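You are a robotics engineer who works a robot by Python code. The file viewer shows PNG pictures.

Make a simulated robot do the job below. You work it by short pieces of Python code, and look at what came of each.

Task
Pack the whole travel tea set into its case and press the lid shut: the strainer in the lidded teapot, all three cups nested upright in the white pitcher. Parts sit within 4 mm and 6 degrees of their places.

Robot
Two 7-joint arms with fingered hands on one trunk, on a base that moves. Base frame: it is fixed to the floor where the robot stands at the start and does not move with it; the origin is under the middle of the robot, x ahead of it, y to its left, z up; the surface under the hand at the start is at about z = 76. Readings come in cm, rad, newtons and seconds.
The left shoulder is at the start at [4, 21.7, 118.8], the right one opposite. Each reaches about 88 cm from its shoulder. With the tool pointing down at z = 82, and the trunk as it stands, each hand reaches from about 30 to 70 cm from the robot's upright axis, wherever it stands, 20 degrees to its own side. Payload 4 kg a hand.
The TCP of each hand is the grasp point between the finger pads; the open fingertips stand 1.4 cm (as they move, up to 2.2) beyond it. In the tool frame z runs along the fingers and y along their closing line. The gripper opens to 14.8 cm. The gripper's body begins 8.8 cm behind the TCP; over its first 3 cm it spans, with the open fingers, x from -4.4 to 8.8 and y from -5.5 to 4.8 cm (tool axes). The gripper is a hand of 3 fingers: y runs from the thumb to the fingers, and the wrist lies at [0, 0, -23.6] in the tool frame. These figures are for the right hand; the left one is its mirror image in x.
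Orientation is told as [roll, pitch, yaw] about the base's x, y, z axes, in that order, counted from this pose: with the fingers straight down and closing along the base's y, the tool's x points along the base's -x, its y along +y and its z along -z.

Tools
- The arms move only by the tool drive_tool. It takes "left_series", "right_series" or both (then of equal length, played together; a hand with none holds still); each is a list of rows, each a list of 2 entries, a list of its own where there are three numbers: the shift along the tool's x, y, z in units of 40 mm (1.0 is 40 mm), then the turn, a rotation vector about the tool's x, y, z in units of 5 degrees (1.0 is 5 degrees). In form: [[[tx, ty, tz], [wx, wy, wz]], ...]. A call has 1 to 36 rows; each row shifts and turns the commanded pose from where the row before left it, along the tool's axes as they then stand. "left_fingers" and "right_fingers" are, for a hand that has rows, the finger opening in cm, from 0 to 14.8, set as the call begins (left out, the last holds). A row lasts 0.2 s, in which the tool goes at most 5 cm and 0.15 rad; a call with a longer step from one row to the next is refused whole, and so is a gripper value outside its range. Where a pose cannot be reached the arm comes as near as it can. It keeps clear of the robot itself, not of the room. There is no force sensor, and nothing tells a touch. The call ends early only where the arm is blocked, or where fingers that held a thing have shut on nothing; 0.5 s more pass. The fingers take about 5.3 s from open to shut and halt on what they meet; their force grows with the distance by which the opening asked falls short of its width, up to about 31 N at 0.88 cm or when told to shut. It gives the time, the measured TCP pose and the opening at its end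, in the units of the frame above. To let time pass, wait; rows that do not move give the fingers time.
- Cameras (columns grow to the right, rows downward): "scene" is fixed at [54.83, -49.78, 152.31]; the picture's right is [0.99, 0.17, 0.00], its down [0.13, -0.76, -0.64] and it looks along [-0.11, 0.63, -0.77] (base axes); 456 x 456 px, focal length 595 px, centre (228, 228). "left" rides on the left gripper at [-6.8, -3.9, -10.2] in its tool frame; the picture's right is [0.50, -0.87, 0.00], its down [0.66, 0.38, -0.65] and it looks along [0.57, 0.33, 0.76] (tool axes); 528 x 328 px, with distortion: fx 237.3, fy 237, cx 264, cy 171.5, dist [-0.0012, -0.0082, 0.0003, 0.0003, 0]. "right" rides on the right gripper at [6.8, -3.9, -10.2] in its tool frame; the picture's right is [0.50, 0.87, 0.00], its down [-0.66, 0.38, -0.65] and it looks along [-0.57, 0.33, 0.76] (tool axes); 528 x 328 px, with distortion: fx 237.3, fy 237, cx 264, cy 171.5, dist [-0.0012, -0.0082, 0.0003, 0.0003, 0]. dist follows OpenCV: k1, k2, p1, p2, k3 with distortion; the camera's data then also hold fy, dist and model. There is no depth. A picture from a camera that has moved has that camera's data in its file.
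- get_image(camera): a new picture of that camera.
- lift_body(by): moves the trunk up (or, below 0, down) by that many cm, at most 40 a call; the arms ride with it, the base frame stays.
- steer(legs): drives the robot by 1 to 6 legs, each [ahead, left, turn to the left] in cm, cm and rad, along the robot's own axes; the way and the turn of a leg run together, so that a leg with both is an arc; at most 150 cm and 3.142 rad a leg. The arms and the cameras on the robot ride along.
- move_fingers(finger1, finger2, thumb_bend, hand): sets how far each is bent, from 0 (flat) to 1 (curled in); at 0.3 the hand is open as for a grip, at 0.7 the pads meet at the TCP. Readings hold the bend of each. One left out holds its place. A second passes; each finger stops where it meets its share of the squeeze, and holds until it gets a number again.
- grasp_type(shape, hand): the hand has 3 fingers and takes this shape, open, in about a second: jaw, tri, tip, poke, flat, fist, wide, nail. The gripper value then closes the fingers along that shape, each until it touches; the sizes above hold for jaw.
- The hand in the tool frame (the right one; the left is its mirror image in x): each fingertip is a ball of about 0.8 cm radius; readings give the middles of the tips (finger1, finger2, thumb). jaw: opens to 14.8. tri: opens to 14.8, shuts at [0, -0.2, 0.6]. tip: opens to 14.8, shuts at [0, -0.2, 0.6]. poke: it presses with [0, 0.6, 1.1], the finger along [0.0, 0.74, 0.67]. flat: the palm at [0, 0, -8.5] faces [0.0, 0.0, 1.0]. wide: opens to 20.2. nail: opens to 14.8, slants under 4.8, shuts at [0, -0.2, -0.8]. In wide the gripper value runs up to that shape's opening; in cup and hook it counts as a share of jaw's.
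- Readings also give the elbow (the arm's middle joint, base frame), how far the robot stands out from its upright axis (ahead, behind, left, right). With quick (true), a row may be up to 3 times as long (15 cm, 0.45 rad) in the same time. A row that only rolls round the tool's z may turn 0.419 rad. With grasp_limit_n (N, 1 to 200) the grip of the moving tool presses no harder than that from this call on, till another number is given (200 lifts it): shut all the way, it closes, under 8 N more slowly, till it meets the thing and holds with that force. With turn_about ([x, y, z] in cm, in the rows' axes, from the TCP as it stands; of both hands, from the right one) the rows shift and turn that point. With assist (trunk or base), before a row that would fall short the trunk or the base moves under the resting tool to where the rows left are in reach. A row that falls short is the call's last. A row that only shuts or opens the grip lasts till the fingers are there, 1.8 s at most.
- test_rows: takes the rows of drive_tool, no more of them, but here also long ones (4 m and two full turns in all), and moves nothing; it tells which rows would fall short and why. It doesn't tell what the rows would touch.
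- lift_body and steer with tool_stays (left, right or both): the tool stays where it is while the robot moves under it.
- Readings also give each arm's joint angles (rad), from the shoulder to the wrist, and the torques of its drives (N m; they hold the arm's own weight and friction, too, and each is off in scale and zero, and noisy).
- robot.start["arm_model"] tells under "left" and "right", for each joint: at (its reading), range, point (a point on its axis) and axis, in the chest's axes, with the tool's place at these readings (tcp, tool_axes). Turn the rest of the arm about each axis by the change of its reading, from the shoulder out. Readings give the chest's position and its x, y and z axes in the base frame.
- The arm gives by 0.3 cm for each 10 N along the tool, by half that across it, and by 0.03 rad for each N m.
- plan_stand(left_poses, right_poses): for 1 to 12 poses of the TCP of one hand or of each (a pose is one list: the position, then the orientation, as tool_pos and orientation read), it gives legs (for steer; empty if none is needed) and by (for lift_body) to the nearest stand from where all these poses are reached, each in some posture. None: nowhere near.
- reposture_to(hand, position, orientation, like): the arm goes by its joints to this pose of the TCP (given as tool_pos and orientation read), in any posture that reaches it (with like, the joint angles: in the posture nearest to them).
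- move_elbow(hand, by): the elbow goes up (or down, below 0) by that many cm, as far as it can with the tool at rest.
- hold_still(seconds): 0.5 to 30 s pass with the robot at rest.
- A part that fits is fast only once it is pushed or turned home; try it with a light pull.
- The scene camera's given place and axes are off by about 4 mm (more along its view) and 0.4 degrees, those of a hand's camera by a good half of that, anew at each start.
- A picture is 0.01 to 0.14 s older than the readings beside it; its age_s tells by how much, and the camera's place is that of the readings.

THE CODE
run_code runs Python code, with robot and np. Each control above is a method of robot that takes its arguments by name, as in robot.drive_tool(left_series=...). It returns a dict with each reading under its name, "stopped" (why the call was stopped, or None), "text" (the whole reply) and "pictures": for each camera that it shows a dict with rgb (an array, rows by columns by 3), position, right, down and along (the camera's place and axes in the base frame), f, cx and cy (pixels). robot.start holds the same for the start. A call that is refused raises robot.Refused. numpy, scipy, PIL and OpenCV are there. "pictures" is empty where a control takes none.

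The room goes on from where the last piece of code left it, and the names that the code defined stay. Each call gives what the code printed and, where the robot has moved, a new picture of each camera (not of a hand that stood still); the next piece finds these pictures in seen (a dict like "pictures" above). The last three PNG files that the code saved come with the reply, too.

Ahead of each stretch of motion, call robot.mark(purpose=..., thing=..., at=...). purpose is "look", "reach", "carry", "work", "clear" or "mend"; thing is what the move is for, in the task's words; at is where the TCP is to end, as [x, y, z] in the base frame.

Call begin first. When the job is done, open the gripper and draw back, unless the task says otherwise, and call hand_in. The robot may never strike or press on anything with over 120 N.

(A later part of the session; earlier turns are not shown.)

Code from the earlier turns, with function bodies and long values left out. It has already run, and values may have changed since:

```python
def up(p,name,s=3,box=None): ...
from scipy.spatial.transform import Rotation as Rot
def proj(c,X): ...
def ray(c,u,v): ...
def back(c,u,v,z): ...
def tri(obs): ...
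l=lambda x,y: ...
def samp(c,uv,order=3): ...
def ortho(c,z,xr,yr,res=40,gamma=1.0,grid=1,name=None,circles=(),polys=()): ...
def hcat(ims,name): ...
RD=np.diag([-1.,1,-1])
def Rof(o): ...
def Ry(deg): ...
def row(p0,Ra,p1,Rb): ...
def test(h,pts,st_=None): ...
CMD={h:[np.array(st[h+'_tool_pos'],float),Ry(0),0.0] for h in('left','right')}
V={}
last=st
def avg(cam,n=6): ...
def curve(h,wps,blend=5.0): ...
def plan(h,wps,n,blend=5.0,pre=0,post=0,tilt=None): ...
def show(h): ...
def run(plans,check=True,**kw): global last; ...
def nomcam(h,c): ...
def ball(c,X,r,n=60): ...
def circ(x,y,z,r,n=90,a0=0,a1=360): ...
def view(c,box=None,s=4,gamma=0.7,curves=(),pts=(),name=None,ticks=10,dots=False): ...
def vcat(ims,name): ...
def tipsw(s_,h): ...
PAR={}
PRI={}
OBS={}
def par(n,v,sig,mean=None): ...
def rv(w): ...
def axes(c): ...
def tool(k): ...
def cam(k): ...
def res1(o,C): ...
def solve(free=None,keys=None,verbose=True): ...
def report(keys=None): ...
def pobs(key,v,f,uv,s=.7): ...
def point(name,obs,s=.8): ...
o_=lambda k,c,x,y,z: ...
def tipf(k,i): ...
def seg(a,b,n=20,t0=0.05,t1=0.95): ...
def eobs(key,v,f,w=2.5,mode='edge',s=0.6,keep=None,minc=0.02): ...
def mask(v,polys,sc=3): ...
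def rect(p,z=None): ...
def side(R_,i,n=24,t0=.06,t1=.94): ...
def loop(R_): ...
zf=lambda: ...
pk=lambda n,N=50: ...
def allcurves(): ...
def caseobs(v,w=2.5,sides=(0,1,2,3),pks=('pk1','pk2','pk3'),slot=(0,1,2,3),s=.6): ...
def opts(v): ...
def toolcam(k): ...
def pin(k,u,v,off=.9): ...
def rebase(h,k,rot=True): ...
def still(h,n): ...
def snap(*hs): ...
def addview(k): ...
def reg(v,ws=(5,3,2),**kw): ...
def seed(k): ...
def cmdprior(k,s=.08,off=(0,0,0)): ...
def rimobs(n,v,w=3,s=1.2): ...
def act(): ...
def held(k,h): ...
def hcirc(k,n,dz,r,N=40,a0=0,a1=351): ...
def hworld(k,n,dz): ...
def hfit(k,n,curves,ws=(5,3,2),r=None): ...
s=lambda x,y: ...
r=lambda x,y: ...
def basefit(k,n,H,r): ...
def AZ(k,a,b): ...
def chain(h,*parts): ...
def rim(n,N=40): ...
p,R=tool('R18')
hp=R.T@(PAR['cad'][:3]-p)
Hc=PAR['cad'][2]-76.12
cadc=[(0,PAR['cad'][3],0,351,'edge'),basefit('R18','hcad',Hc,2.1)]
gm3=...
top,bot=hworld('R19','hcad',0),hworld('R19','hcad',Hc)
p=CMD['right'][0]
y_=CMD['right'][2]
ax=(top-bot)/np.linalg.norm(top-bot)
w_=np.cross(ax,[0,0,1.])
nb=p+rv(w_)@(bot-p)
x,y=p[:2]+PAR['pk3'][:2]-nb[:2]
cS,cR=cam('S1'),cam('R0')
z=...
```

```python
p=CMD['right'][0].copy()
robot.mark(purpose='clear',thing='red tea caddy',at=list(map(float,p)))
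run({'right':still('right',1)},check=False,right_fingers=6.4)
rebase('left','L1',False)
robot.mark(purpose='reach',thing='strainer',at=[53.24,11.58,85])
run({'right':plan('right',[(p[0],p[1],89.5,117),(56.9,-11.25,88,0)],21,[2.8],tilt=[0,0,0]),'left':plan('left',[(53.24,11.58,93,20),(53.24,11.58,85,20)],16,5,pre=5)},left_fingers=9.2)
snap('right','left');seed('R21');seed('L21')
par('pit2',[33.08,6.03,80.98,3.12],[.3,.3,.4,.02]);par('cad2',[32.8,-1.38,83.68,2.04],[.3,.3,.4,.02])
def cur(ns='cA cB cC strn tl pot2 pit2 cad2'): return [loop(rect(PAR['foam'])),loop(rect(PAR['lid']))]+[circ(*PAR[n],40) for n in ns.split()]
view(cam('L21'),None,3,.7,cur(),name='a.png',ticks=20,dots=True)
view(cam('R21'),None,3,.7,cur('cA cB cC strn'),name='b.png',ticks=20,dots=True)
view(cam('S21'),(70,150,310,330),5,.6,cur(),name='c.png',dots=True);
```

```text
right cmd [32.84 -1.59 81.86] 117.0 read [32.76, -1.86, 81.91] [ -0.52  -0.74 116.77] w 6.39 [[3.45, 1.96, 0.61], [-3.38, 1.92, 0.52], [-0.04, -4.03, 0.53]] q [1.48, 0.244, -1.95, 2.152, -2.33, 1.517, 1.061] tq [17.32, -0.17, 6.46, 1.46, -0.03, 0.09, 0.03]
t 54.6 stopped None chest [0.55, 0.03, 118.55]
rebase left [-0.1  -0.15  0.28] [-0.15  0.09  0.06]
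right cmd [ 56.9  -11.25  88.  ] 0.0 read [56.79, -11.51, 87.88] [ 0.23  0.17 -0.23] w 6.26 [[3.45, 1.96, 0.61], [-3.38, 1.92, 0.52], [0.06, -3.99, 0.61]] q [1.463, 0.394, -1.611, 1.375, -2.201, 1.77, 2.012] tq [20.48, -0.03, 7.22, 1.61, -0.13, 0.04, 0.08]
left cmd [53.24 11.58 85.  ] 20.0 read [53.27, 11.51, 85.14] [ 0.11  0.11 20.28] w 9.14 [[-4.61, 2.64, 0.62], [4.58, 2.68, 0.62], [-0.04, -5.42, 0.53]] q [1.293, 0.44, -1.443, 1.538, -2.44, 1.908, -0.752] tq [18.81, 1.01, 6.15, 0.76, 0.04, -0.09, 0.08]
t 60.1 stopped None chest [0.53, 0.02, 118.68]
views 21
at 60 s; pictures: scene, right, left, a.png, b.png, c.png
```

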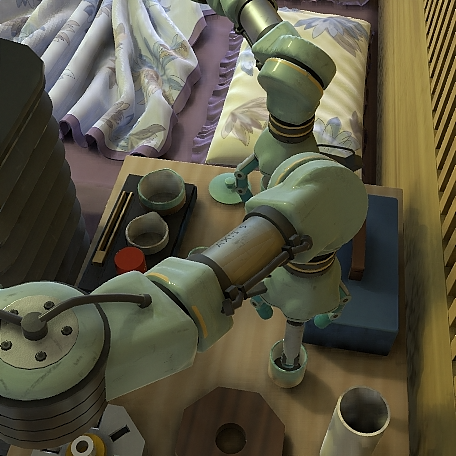

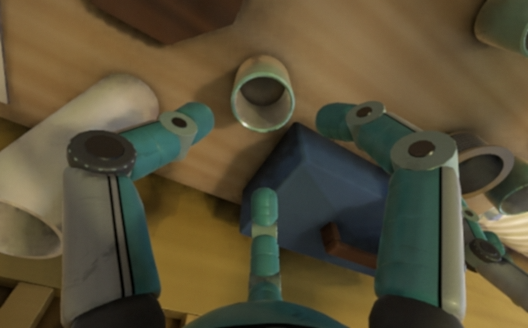

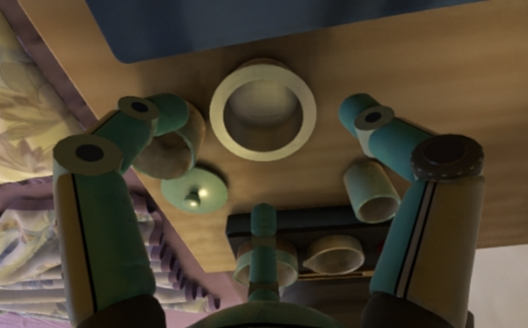

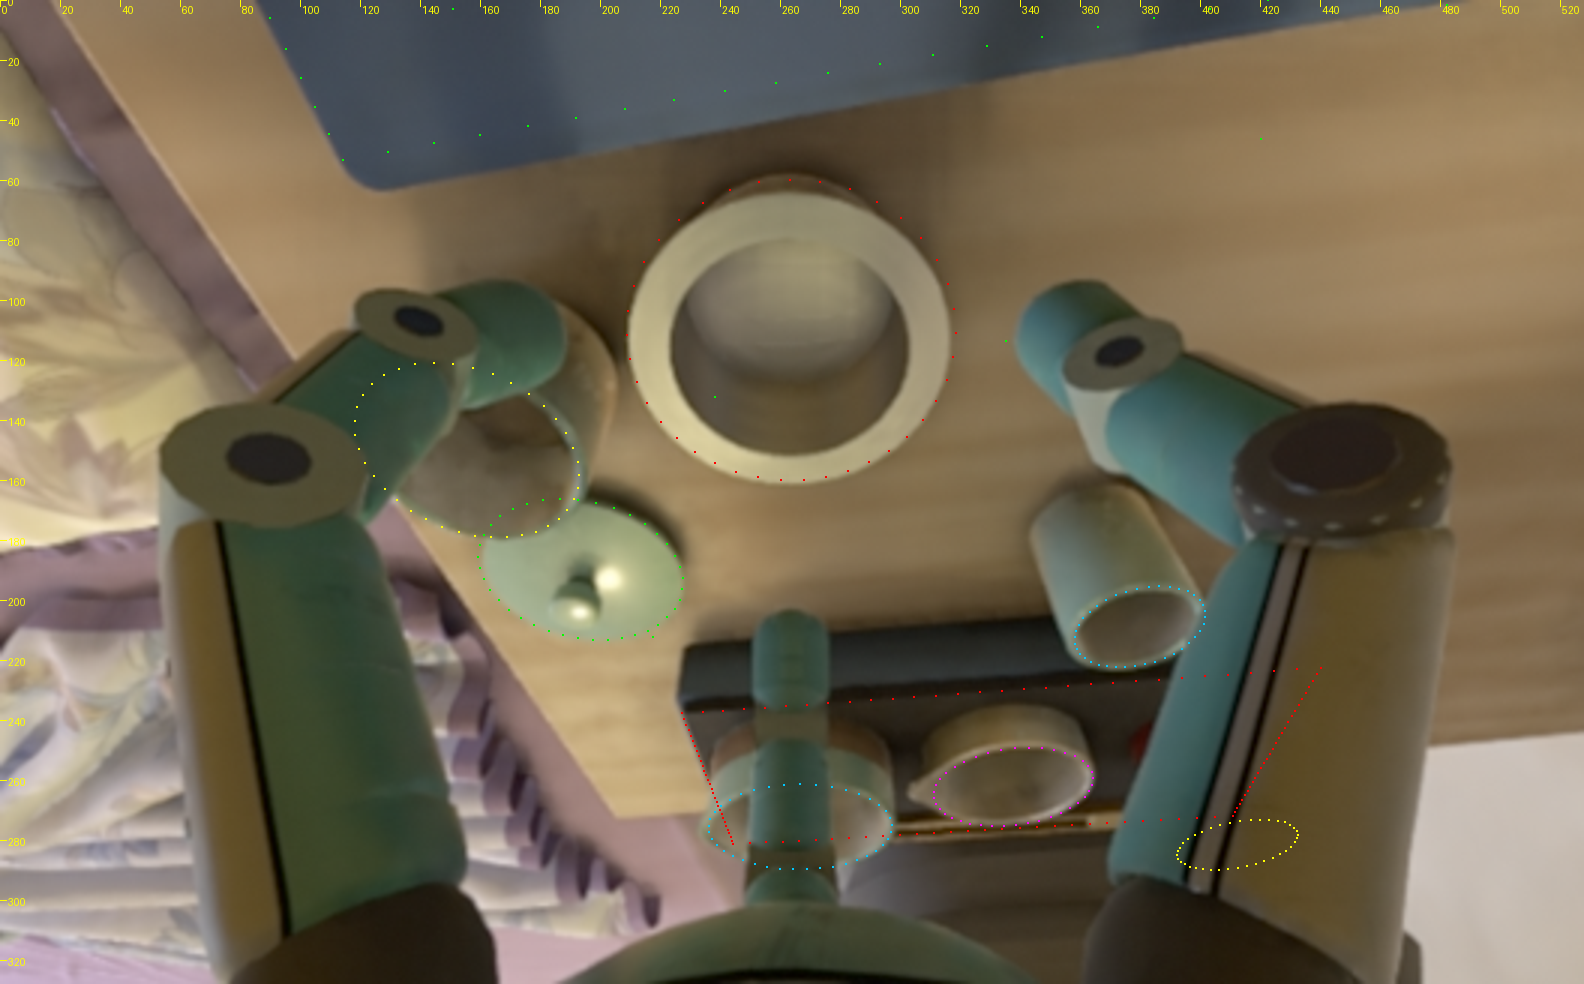

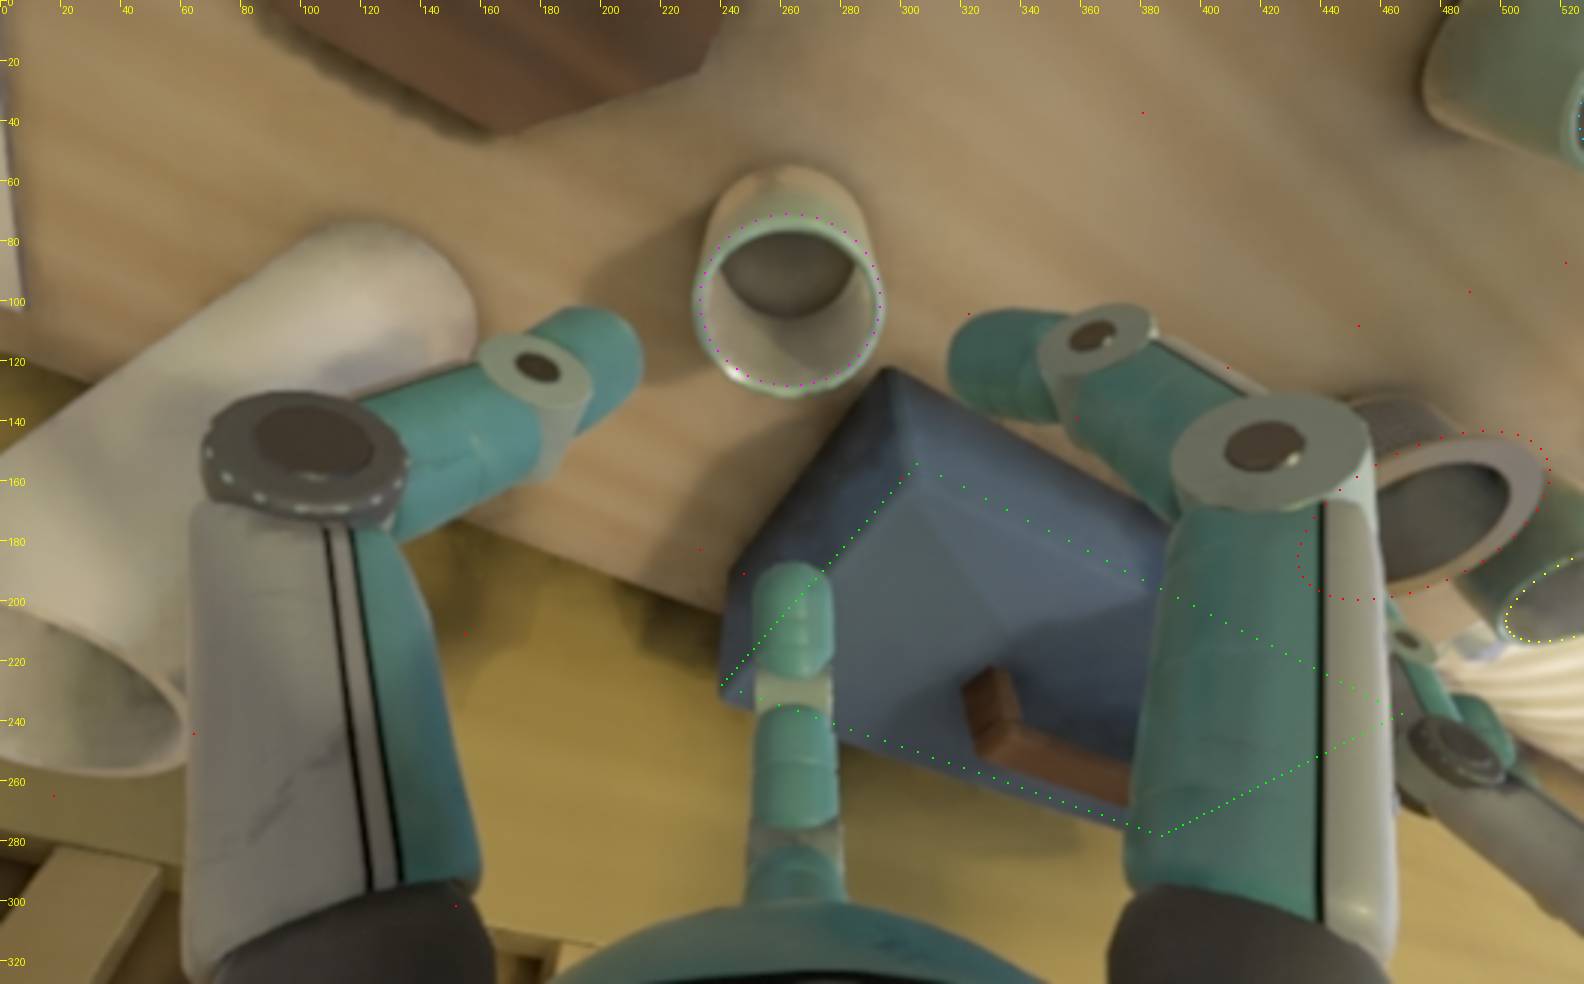

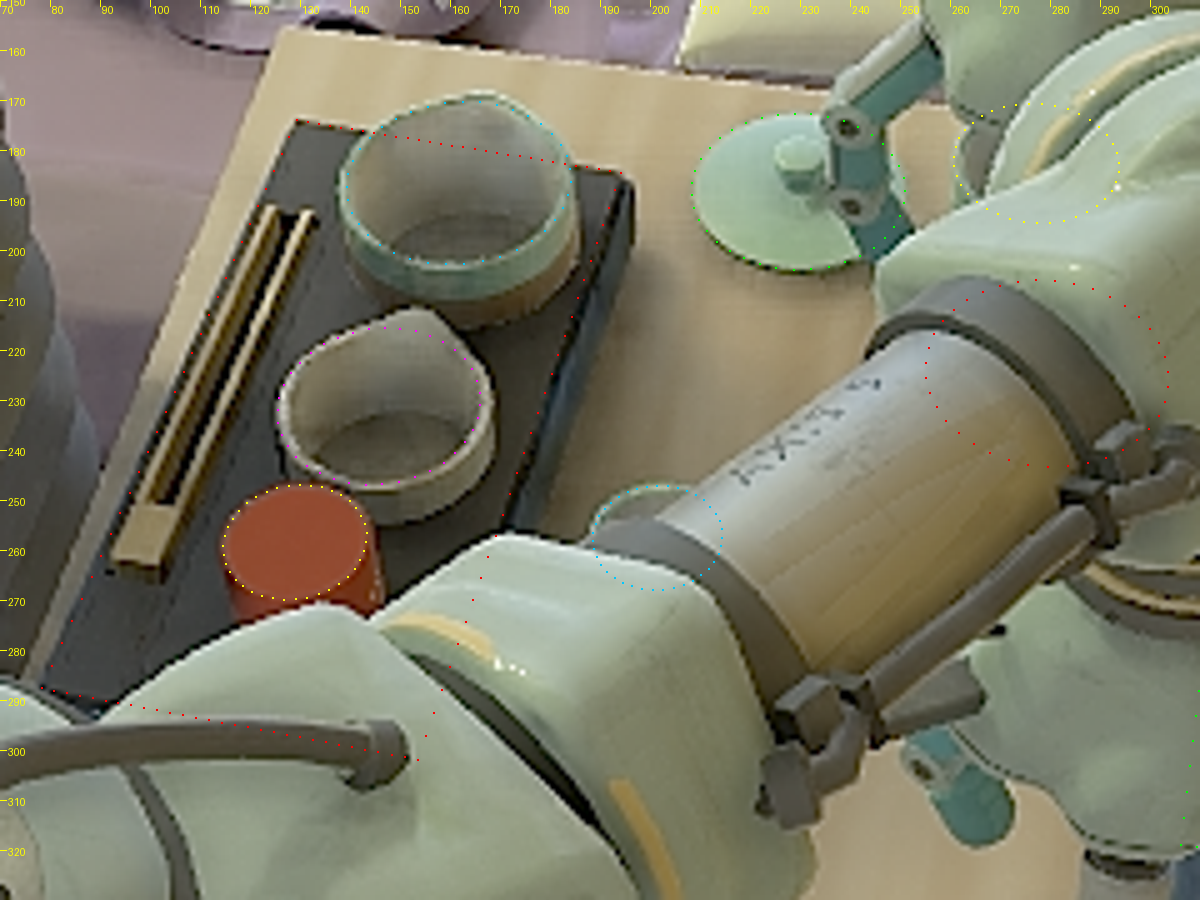

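```python
def pin3(k,u,v,thumb):
    c=toolcam(k);n=np.array([1.,0,0]) if thumb else np.array([.5,-np.cos(np.pi/6),0]);d=ray(c,u,v)
    return c['position']+d*(.9-c['position']@n)/(d@n)
prs=[('R7',461/3,339/3,1,'L21',1119/3,352/3),('R7',1177/3,307/3,0,'L21',419/3,321/3),('R7',1336/3,442/3,0,'L21',268/3,459/3),('R7',237/3,432/3,1,'L21',1333/3,450/3),
 ('R0',50+139/3,40+141/3,1,'L0',50+1138/3,40+157/3),('R0',432,88,0,'L0',50+147/3,40+160/3),('R0',448,147.5,0,'L0',50+107/3,40+338/3)]
for i,(a,u,v,t,b,u2,v2) in enumerate(prs):
    X=pin3(a,u,v,t)*[-1,1,1]; pobs('lp%d'%i,b,lambda c,X=X,b=b:tool(b)[0]+tool(b)[1]@X,(u2,v2),1.)
c=toolcam('R0');X=(c['position']+ray(c,794/3,678/3)*19.3)*[-1,1,1];pobs('lp9','L0',lambda c,X=X:tool('L0')[0]+tool('L0')[1]@X,(50+641/3,40+558/3),1.)
mask('L21',[[(200,984),(160,430),(260,390),(360,290),(520,280),(570,340),(470,415),(375,520),(470,870),(500,984)],[(1080,984),(1105,850),(1235,545),(1090,460),(1015,340),(1060,278),(1180,325),(1330,400),(1455,440),(1420,984)],[(745,984),(752,610),(830,610),(845,984)]])
mask('R21',[[(180,984),(190,510),(210,400),(350,390),(480,340),(580,305),(645,350),(590,430),(400,550),(485,870),(500,984)],[(1110,984),(1120,850),(1175,520),(1060,425),(945,390),(980,310),(1140,300),(1370,410),(1400,984)],[(745,984),(752,560),(835,560),(850,984)]])
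cmdprior('L21',.1);cmdprior('L1',.1,off=(-.1,-.15,.28));cmdprior('R21',.12)
par('stri',[2.85],.3);PAR['lid'][:]=[65.0,6.0,-1,6.15,12.3,82.5]
for it in range(2):
    for n in('cA','pot2','pit2'): rimobs(n,'L21')
    for n in('pot2','pit2'): rimobs(n,'S21',2,.9)
    rimobs('cB','R21');rimobs('pit2','R19');cmdprior('R19')
    eobs('cad2:S21','S21',lambda c:rim('cad2',24),2,s=1.)
    eobs('strn:L21','L21',lambda c:rim('strn'),3,s=1.,keep=lambda uv:uv[:,1]>72);eobs('stri:L21','L21',lambda c:circ(*PAR['strn'][:3],PAR['stri'][0],40),3,s=1.);eobs('stri:S1','S1',lambda c:circ(*PAR['strn'][:3],PAR['stri'][0],40),2,s=1.);eobs('stri:R18','R18',lambda c:circ(*PAR['strn'][:3],PAR['stri'][0],40),3,s=1.2)
    eobs('tl:L21','L21',lambda c:rim('tl'),2.5,s=1.2,keep=lambda uv:(uv[:,0]>195)|(uv[:,1]>182))
    caseobs('L21',2.5,sides=(0,),slot=(),pks=(),s=.9)
    solve([n for n in act() if n not in('lid','knob','tab')],verbose=False)
for n in 'cA cB cC strn stri tl pot2 pit2 cad2 pk1 pk2 pk3 foam m_left m_right m_scene'.split(): print(n,PAR[n].round(3))
report([k for k in OBS if k.startswith('lp') or k.endswith('21')])
for k in('L21','R21'): print(k,tool(k)[0].round(2),V[k]['cp'],np.degrees(Rot.from_matrix(tool(k)[1]@RD).as_euler('xyz')).round(2))
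print('pins at 9.1',pin('R7',1177/3,307/3),pin('R7',1336/3,442/3),'at 7.3',pin('R18',1119/3,326/3),pin('R18',1290/3,444/3))
x,y,z,r_=PAR['strn'];cv=[circ(x,y,z,r_,50),circ(x,y,z,PAR['stri'][0],50),circ(x,y,76.12,3.2,50)]
hcat([view(cam('S15'),(250,200,310,260),12,.7,cv,dots=True),view(cam('R13'),(115,130,200,240),6.5,.7,cv,dots=True),view(cam('L21'),(205,50,322,167),5,.7,cv,dots=True)],'a.png')
```

```text
cA [42.522  2.508 80.955  1.929]
cB [ 56.929 -11.224  80.811   2.315]
cC [51.875 20.131 80.603  2.751]
strn [53.201 11.598 80.132  3.806]
stri [2.857]
tl [43.726 21.051 76.814  3.712]
pot2 [33.507 14.563 82.138  3.62 ]
pit2 [33.225  6.06  80.963  3.134]
cad2 [32.826 -1.39  83.737  2.047]
pk1 [33.516 14.576  3.813]
pk2 [33.106  6.034  3.325]
pk3 [32.757 -1.419  2.243]
foam [31.807  6.85  -2.615  5.731 11.909 79.312]
m_left [-0.006 -0.184 -0.283 -0.001  0.001 -0.   ]
m_right [-0.06  -0.042 -0.076  0.001  0.003 -0.001]
m_scene [ 0.091 -0.462  0.549 -0.003  0.006 -0.002]
lp0 0.05/0.31; lp1 -0.39/0.39; lp2 -0.48/0.48; lp3 0.10/0.41; lp4 -0.11/0.51; lp5 0.55/0.74; lp6 0.34/0.34; lp9 0.21/0.68; cA:L21 -0.06/0.11; pot2:L21 -0.03/0.17; pit2:L21 0.05/0.07; pot2:S21 0.15/0.31; pit2:S21 0.15/0.19; cB:R21 -0.17/0.25; cad2:S21 0.22/0.22; strn:L21 0.01/0.09; stri:L21 -0.11/0.16; tl:L21 0.10/0.13; foam0:L21 0.08/0.08
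L21 [53.37 11.52 85.1 ] [53.24 11.58 85.  ] [ 0.11  0.1  20.28]
R21 [ 56.78 -11.34  87.96] [ 56.9  -11.25  88.  ] [ 0.08  0.49 -0.17]
pins at 9.1 (np.float64(6.27), np.float64(-1.45)) (np.float64(6.47), np.float64(-4.65)) at 7.3 (np.float64(5.58), np.float64(-1.3)) (np.float64(6.16), np.float64(-4.46))
at 60 s; pictures: a.png
```

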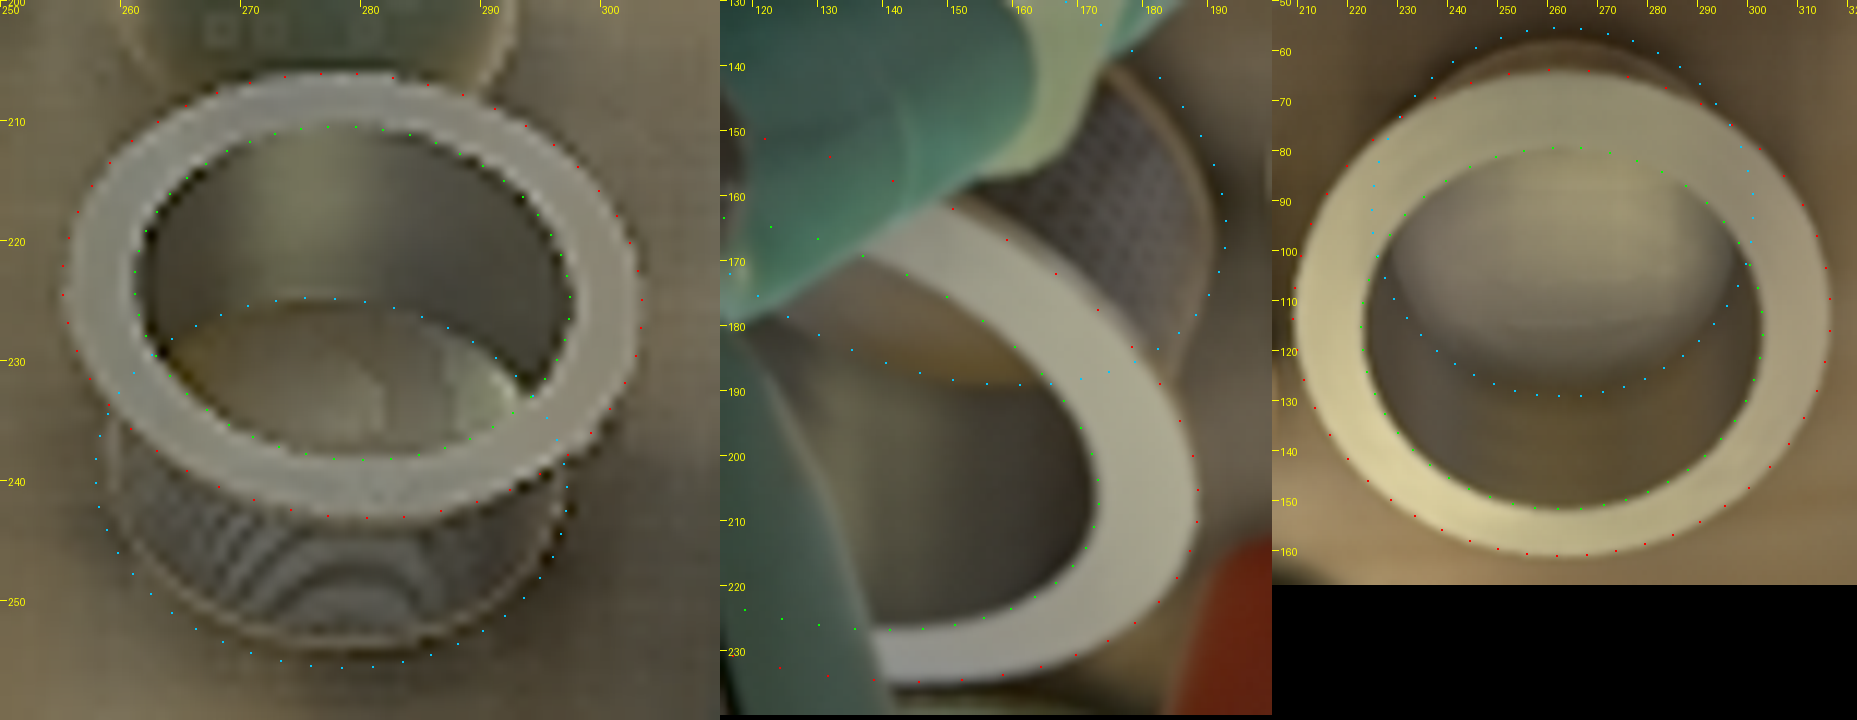

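```python
rebase('left','L21',False)
x,y=PAR['strn'][:2]
robot.mark(purpose='reach',thing='strainer',at=[x,y,80.42])
run({'left':plan('left',[(x,y,83,20),(x,y,80.42,20)],6,1.5)})
run({'left':still('left',1)},check=False,left_fingers=0,grasp_limit_n=10)
snap('left');seed('L22')
p,R=tool('L22');par('hstr',[*(R.T@(PAR['strn'][:3]-p)),0,0],[.5,.5,1,3,3]);print(PAR['hstr'])
strc=[(0,PAR['stri'][0],0,351,'edge'),(0,3.79,-90,150,'edge')]
hfit('L22','hstr',strc,(4,3,2))
strc.append(basefit('L22','hstr',4.0,3.02))
def hview(k,n,cs,extra=(),box=(100,0,430,260),s=4,name='a.png',g=.6): return view(cam(k),box,s,g,list(extra)+[hcirc(k,n,c[0],c[1],40,c[2],c[3]) for c in cs],ticks=20,dots=True,name=name)
hview('L22','hstr',strc);
```

```text
rebase left [ 0.13 -0.06  0.1 ] [0.07 0.13 0.28]
left cmd [53.2  11.6  80.42] 20.0 read [52.97, 11.67, 80.31] [ 0.11  0.11 20.28] w 9.14 [[-4.61, 2.64, 0.62], [4.58, 2.68, 0.62], [-0.04, -5.42, 0.53]] q [1.197, 0.429, -1.433, 1.494, -2.492, 1.843, -0.752] tq [18.36, 1.02, 6.0, 1.58, 0.15, -0.02, 0.07]
t 62.2 stopped None chest [0.53, 0.02, 118.66]
left cmd [53.2  11.6  80.42] 20.0 read [52.97, 11.67, 80.3] [ 0.11  0.11 20.28] w 6.04 [[-3.12, 1.88, 0.46], [3.08, 1.75, 0.48], [-0.07, -3.53, 0.49]] q [1.197, 0.429, -1.433, 1.494, -2.494, 1.843, -0.752] tq [18.49, 0.77, 5.98, 1.75, 0.09, -0.09, -0.04]
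t 63.9 stopped None chest [0.53, 0.03, 118.66]
views 22
[ 0.0000755  -0.00031417  0.28844201  0.          0.        ]
hstr0:L22 -0.10/0.55; hstr1:L22 0.12/0.59
L22 hstr [-0.14 -0.04  0.13  0.36  4.88]
hb 0.02/0.67
[3.87247034 2.9291108 ]
at 64 s; pictures: scene, left, a.png
```

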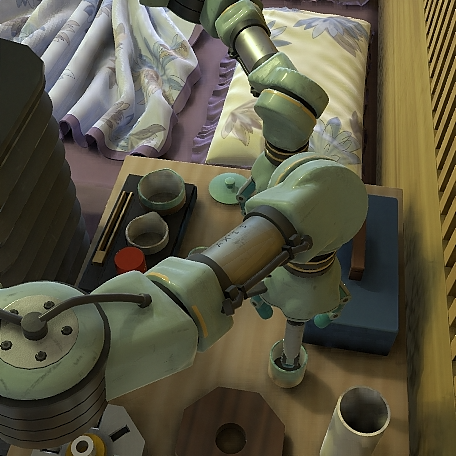

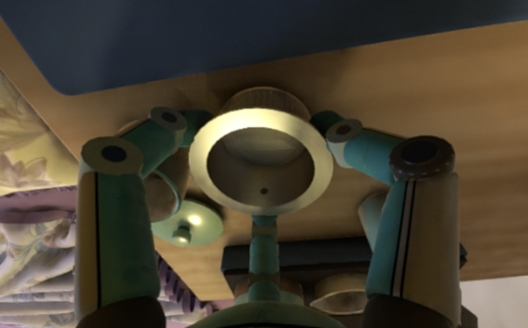

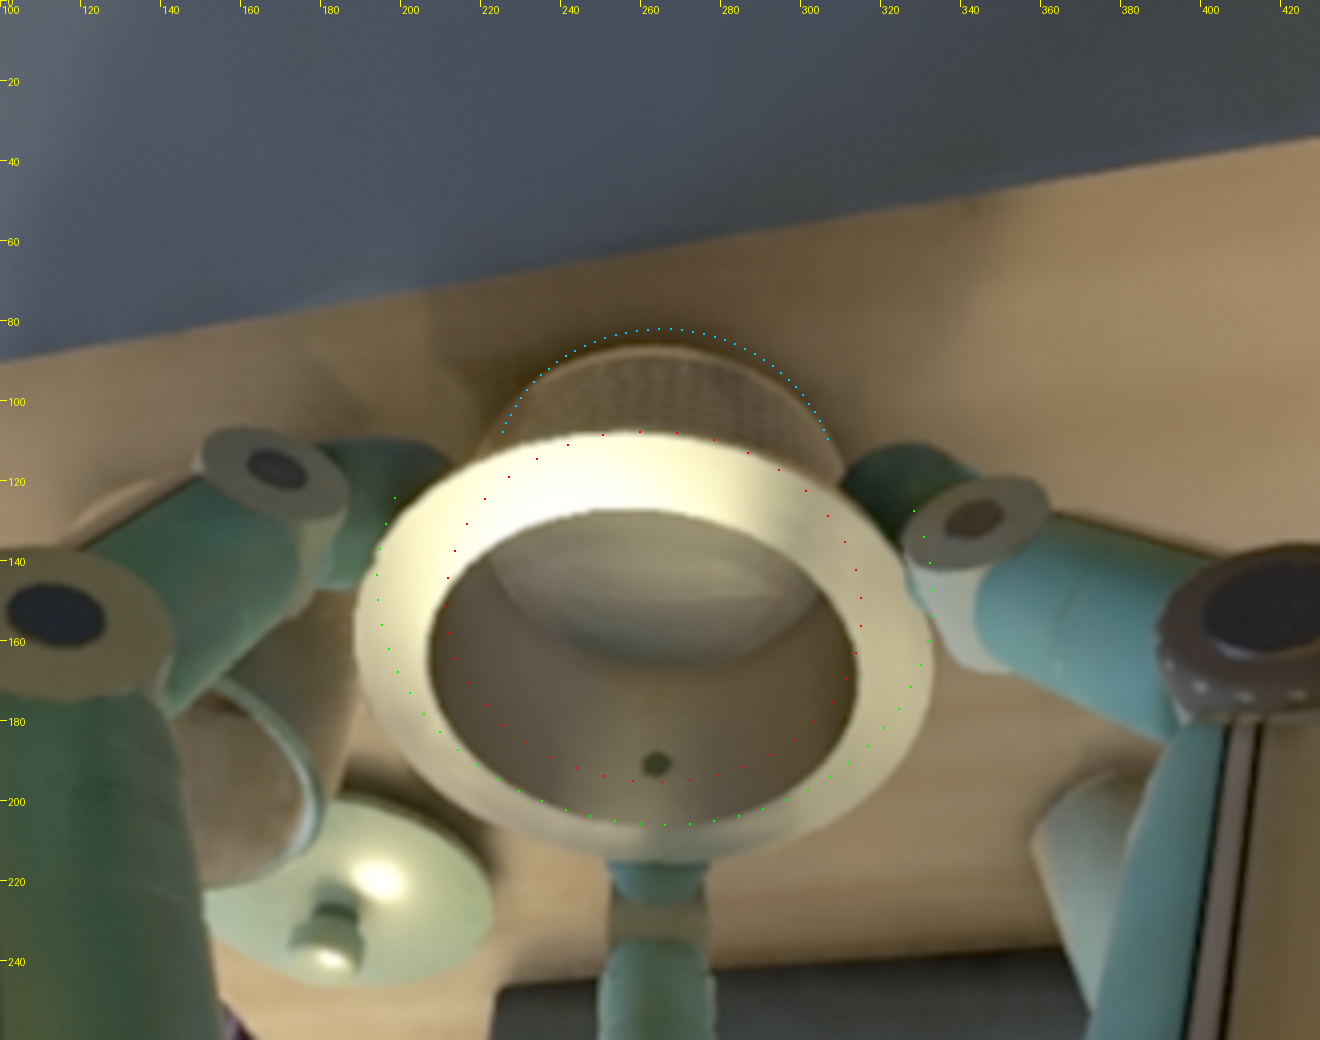

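```python
PAR['hstr'][:]=[-.1,0,-.8,0,0];PRI['hstr'][0][:]=PAR['hstr']
strc=strc[:2];hfit('L22','hstr',strc,(6,4,3,2))
strc.append((4.0,3.02,*AZ('L',-55,55),'edge'));hfit('L22','hstr',strc,(3,2))
x0,y0=CMD['left'][0][:2]; off=Ry(20)@PAR['hstr'][:3]; x,y=np.array([33.51,14.55])-off[:2]
robot.mark(purpose='carry',thing='strainer',at=[x,y,84])
run({'left':plan('left',[(x0,y0,88.5,20),(x,y,88.5,20),(x,y,86.4,20)],17,[3,1.8])})
snap('left');seed('L23');hfit('L23','hstr',strc,(4,3,2))
hview('L23','hstr',strc,cur('tl pot2 pit2 cad2'),None,3)
view(cam('S23'),(110,130,210,230),9,.6,cur('pot2')+[hcirc('L23','hstr',4,3.02)],name='b.png',dots=True);
```

```text
hstr0:L22 0.11/0.12; hstr1:L22 -0.11/0.21
L22 hstr [ 0.1   0.28 -0.76  4.29 -0.12]
hstr0:L22 0.10/0.20; hstr1:L22 -0.08/0.20; hstr2:L22 -0.04/0.21
L22 hstr [ 0.08  0.27 -0.78  4.3  -0.39]
left cmd [33.68 14.33 86.4 ] 20.0 read [33.51, 14.4, 86.39] [ 0.11  0.11 20.28] w 5.85 [[-3.24, 2.02, 0.55], [3.03, 1.87, 0.55], [0.02, -3.53, 0.49]] q [1.171, 0.675, -1.436, 2.358, -2.601, 2.108, -0.3] tq [12.97, 2.2, 5.16, 1.77, 0.04, -0.15, -0.06]
t 67.9 stopped None chest [0.57, 0.17, 118.75]
views 23
hstr0:L23 -0.02/0.11; hstr1:L23 -0.00/0.11; hstr2:L23 0.07/0.34
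L23 hstr [ 0.04  0.38 -0.71  3.7   0.34]
at 68 s; pictures: scene, left, a.png, b.png
```

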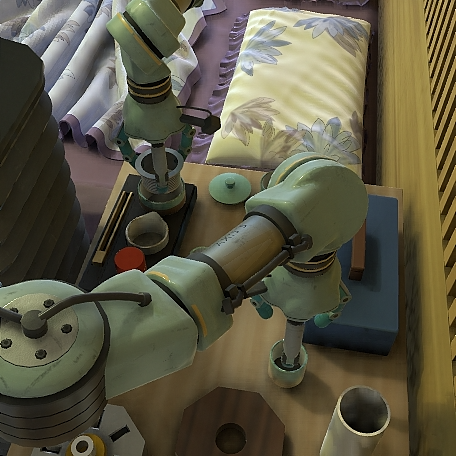

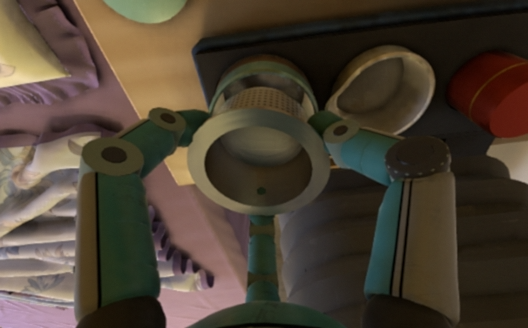

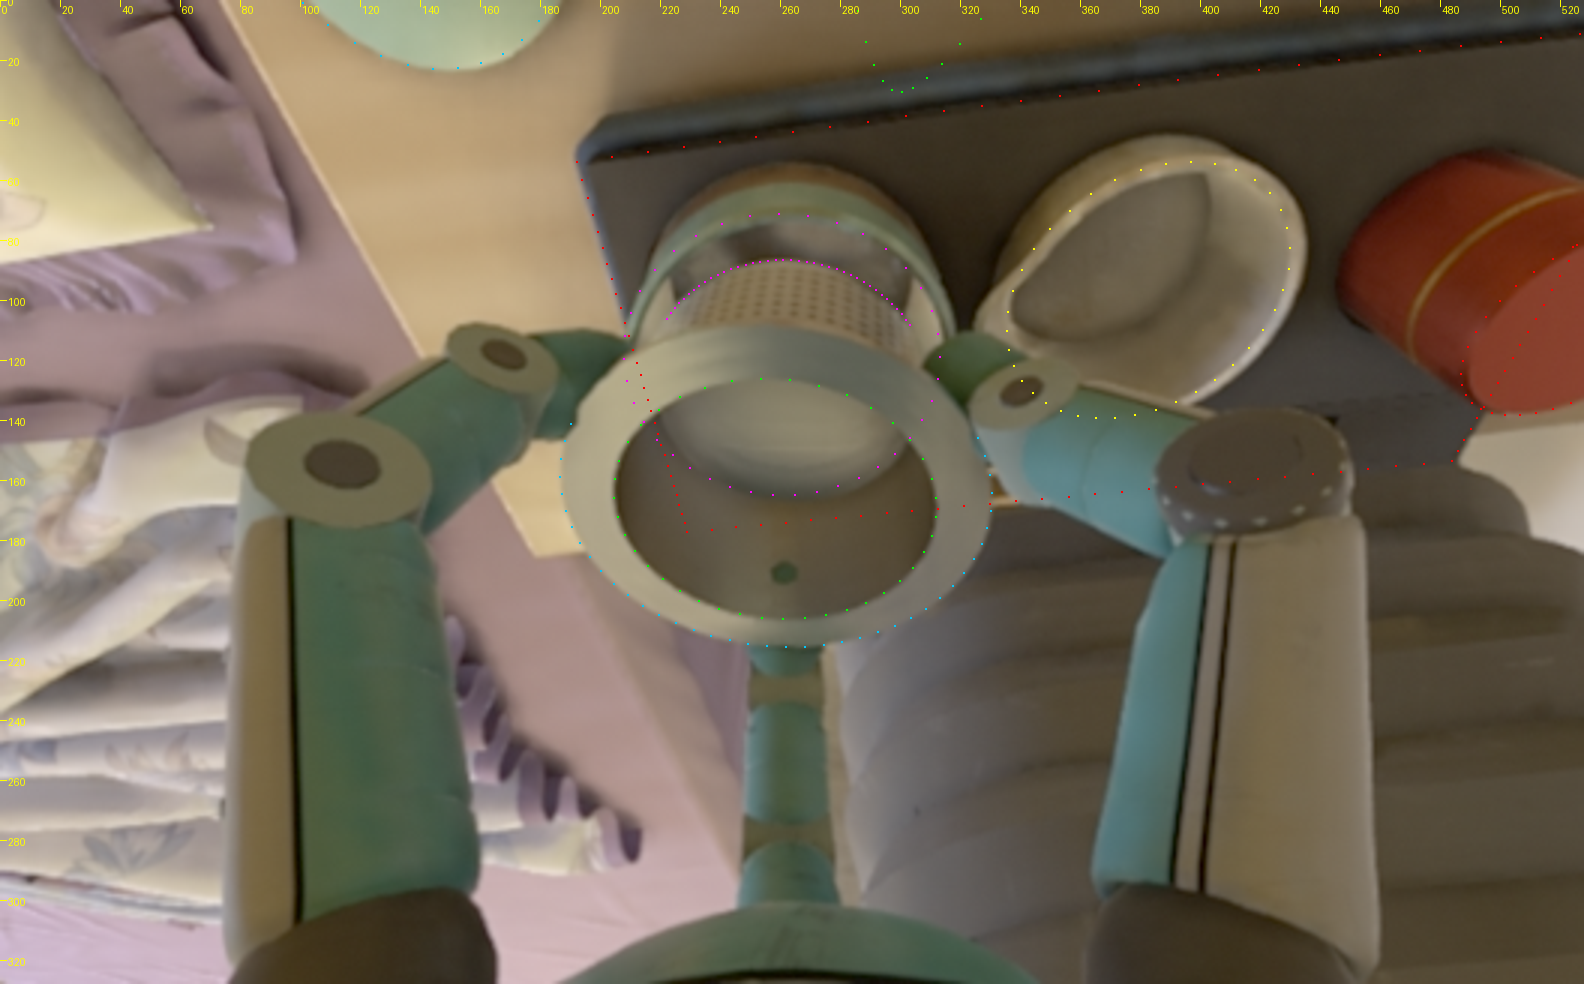

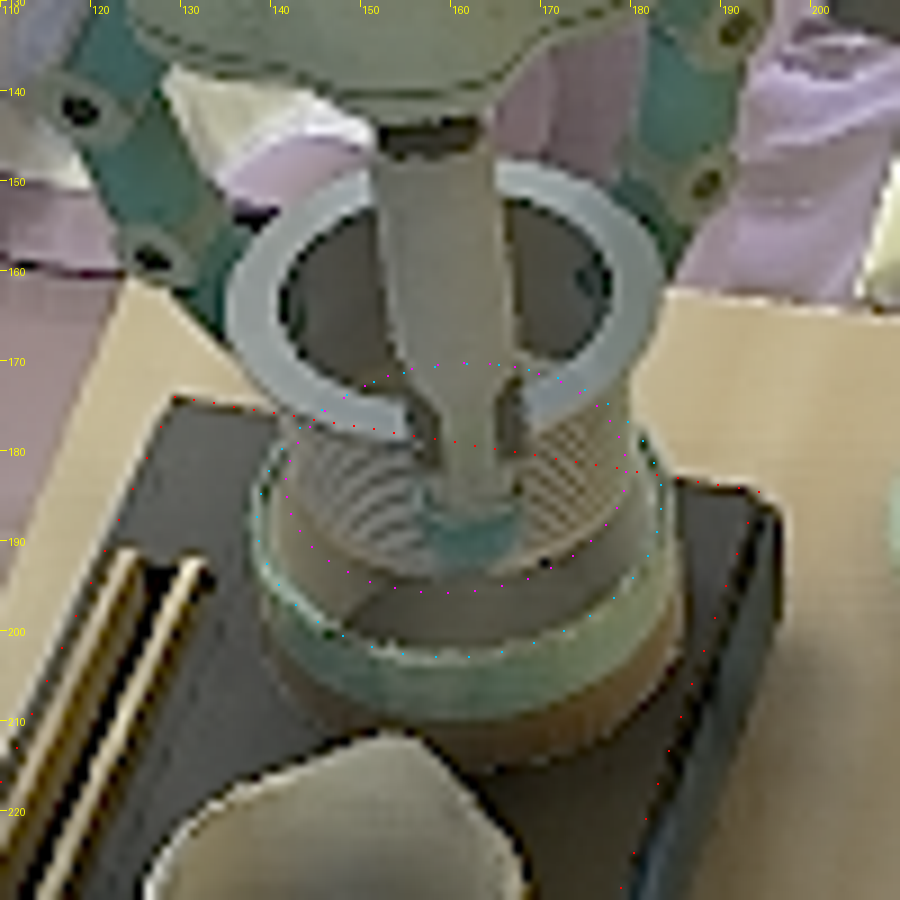

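```python
gl=[[(230,984),(235,520),(260,420),(360,405),(450,325),(630,325),(680,280),(780,255),(890,290),(950,330),(1070,370),(1300,405),(1365,520),(1370,984)]]
mask('L23',gl)
def reg2(v,rims=(),ws=(3,2),**kw):
    for w in ws:
        caseobs(v,w,**kw)
        for n in rims: rimobs(n,v,w)
        solve(['v_'+v],[k for k in OBS if k.endswith(':'+v)],False)
    print(v,'tool',tool(v)[0].round(2),np.degrees(Rot.from_matrix(tool(v)[1]@RD).as_euler('xyz')).round(2)); report([k for k in OBS if k.endswith(':'+v)])
reg2('L23',('pot2','pit2'),sides=(0,1,2,3),slot=(),pks=(),s=1.)
print(hworld('L23','hstr',0),hworld('L23','hstr',4))
rebase('left','L23',False)
p=CMD['left'][0]; off=hworld('L23','hstr',1.3)-p; x,y=PAR['pot2'][:2]-.25*off[:2]; print(x,y)
assert np.hypot(x-p[0],y-p[1])<.6
robot.mark(purpose='carry',thing='strainer',at=[x,y,83.55])
run({'left':plan('left',[(x,y,85.7,20),(x,y,83.9,20)],6,.4)})
run({'left':plan('left',[(x,y,83.55,20)],2,pre=1)},left_fingers=7.1)
snap('left');seed('L24');mask('L24',[[(200,984),(200,420),(400,290),(600,290),(680,240),(780,225),(890,240),(980,290),(1100,320),(1400,405),(1400,984)]])
reg2('L24',('pit2',),sides=(0,1,3),slot=(),pks=(),s=1.)
PAR['hstr'][:]=[0,0,0,0,0];hfit('L24','hstr',strc[:2],(6,4,3,2));print(hworld('L24','hstr',0),hworld('L24','hstr',4))
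hview('L24','hstr',strc[:2],cur('pot2 pit2'))
view(cam('S24'),(110,130,210,230),9,.6,cur('pot2')+[hcirc('L24','hstr',0,3.8)],name='b.png',dots=True);
```

```text
L23 tool [33.7  14.38 86.25] [ 0.1   0.16 20.26]
foam0:L23 0.03/0.07; foam1:L23 0.15/0.15; foam3:L23 -0.84/0.84; pot2:L23 -0.46/0.67; pit2:L23 0.14/0.87
[33.53310249 14.71999674 86.95772215] [33.58715272 14.47247    82.96575408]
rebase left [ 0.03  0.05 -0.15] [0.04 0.18 0.26]
33.54525165119224 14.498476660766299
left cmd [33.55 14.5  83.9 ] 20.0 read [33.34, 14.5, 83.91] [ 0.11  0.11 20.28] w 5.82 [[-3.24, 2.02, 0.55], [3.06, 2.01, 0.52], [0.02, -3.53, 0.49]] q [1.122, 0.682, -1.47, 2.335, -2.648, 2.063, -0.3] tq [13.31, 1.88, 4.87, 1.98, 0.01, -0.08, 0.08]
t 69.6 stopped None chest [0.57, 0.17, 118.75]
left cmd [33.55 14.5  83.55] 20.0 read [33.44, 14.61, 83.65] [ 0.11  0.11 20.28] w 7.28 [[-3.78, 2.3, 0.7], [3.8, 2.22, 0.59], [0.04, -4.44, 0.6]] q [1.119, 0.682, -1.473, 2.332, -2.653, 2.058, -0.3] tq [12.95, 2.26, 5.07, 1.95, -0.01, -0.14, 0.07]
t 71.4 stopped None chest [0.57, 0.17, 118.74]
views 24
L24 tool [33.59 14.64 83.7 ] [ 0.15  0.13 20.22]
foam0:L24 0.13/0.13; pit2:L24 -0.73/0.87
hstr0:L24 0.00/0.09; hstr1:L24 -0.01/0.20
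L24 hstr [ 0.07  0.15  0.31  1.73 -4.48]
[33.47713403 14.76067143 83.39051833] [33.79984208 14.76239929 79.40355751]
at 71 s; pictures: scene, left, a.png, b.png
```

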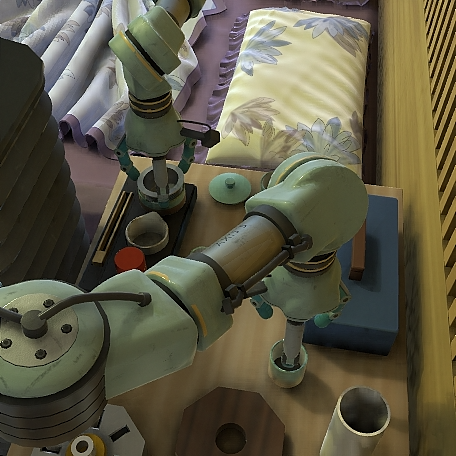

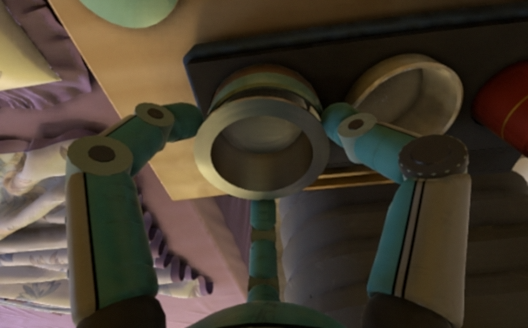

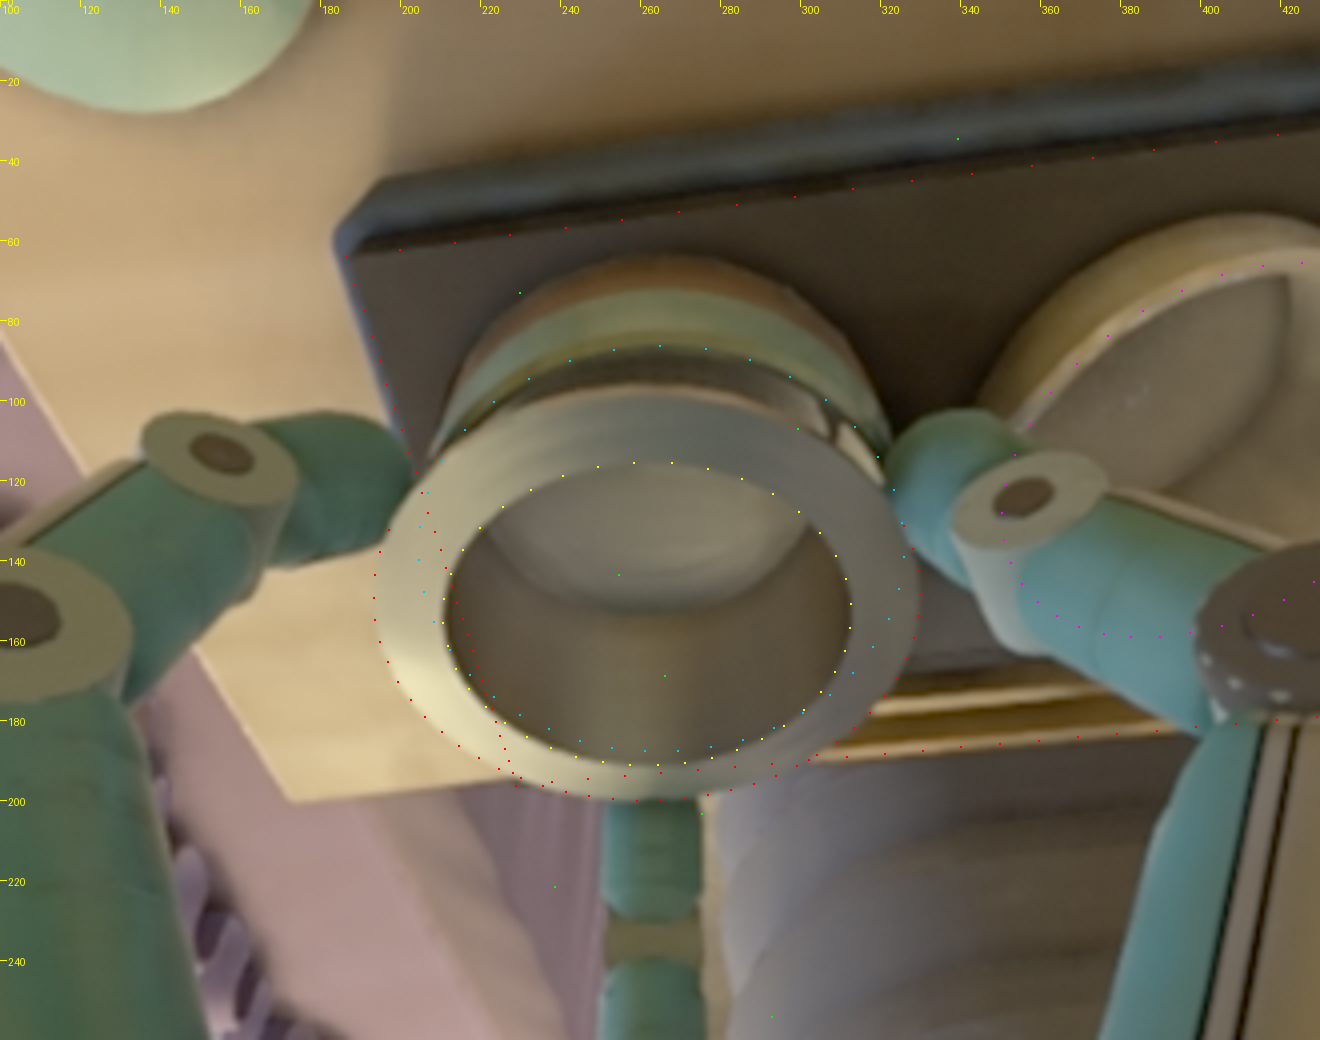

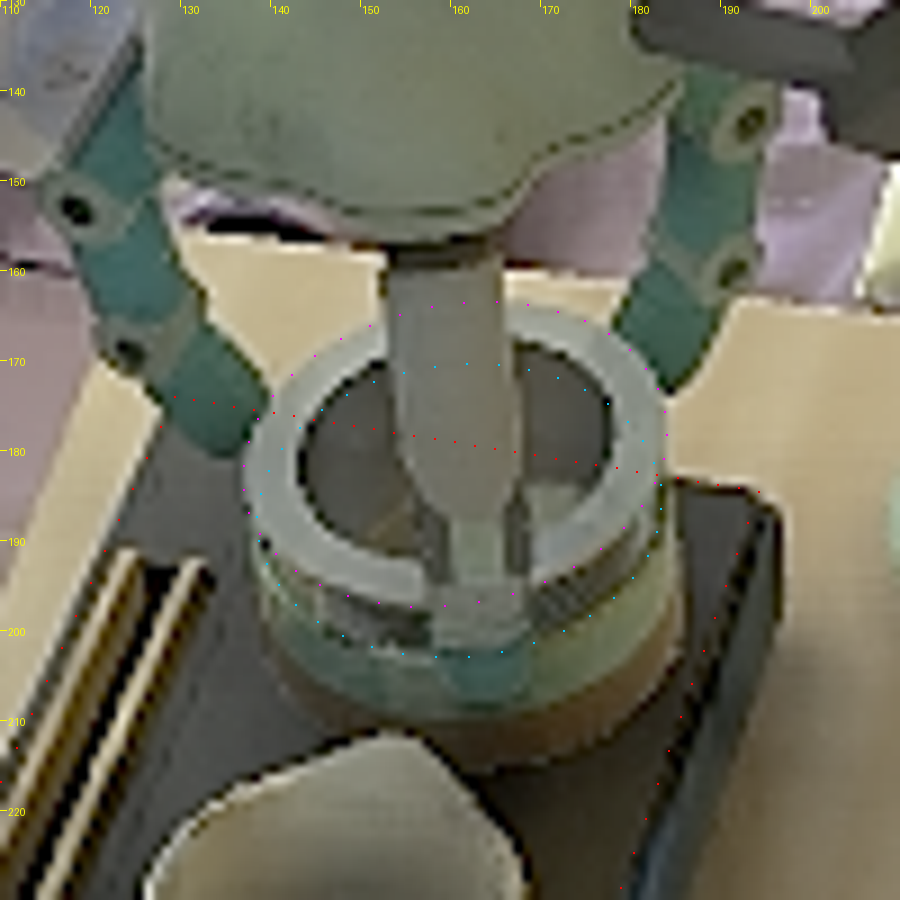

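```python
x,y=33.48,14.36
robot.mark(purpose='carry',thing='strainer',at=[x,y,83.3])
run({'left':plan('left',[(x,y,83.3,20)],2)})
robot.mark(purpose='clear',thing='strainer',at=[x,y,83.3])
run({'left':still('left',1)},check=False,left_fingers=8.7)
snap('left');seed('L25');V['L25']['mask']=V['L24']['mask']|V['L21']['mask']
reg2('L25',('pit2',),sides=(0,1,3),slot=(),pks=(),s=1.)
PAR['hstr'][:]=[0,0.1,.9,0,0];hfit('L25','hstr',strc[:2],(6,4,3,2));print(hworld('L25','hstr',0),hworld('L25','hstr',4))
hview('L25','hstr',strc[:2],cur('pot2 pit2'))
view(cam('S25'),(110,130,210,230),9,.6,cur('pot2')+[hcirc('L25','hstr',0,3.8)],name='b.png',dots=True)
x,y,z,r_=PAR['tl'];cv=[circ(x,y,z,r_,50),circ(x,y,78.55,.85,24),circ(x,y,77.3,.6,24),circ(x,y,76.12,2.7,50)]
hcat([view(cam('L22'),(145,190,230,255),8,.7,cv,dots=True),view(cam('R18'),(135,125,230,210),6,.7,cv,dots=True),view(cam('S19'),(205,168,255,208),11,.7,cv,dots=True)],'c.png')
```

```text
left cmd [33.48 14.36 83.3 ] 20.0 read [33.24, 14.47, 83.36] [ 0.11  0.11 20.28] w 7.28 [[-4.03, 2.34, 0.6], [3.8, 2.22, 0.59], [0.04, -4.44, 0.6]] q [1.112, 0.679, -1.478, 2.33, -2.662, 2.054, -0.295] tq [12.52, 1.35, 5.05, 2.22, 0.01, -0.04, 0.05]
t 72.1 stopped None chest [0.57, 0.17, 118.74]
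left cmd [33.48 14.36 83.3 ] 20.0 read [33.22, 14.46, 83.34] [ 0.11  0.11 20.28] w 8.71 [[-4.51, 2.59, 0.57], [4.42, 2.64, 0.62], [0.05, -5.09, 0.59]] q [1.112, 0.679, -1.478, 2.33, -2.662, 2.054, -0.295] tq [13.8, 1.81, 5.12, 2.13, 0.06, -0.15, 0.06]
t 72.6 stopped None chest [0.57, 0.17, 118.75]
views 25
L25 tool [33.46 14.43 83.32] [ 0.11  0.06 20.2 ]
foam0:L25 0.05/0.05; pit2:L25 -0.18/0.18
hstr0:L25 0.11/0.19; hstr1:L25 -0.13/0.21
L25 hstr [ 0.16  0.04  1.12 -0.53 -0.05]
[33.29216974 14.42041505 82.20436528] [33.27640881 14.4619194  78.20461166]
at 73 s; pictures: scene, left, a.png, b.png, c.png
```

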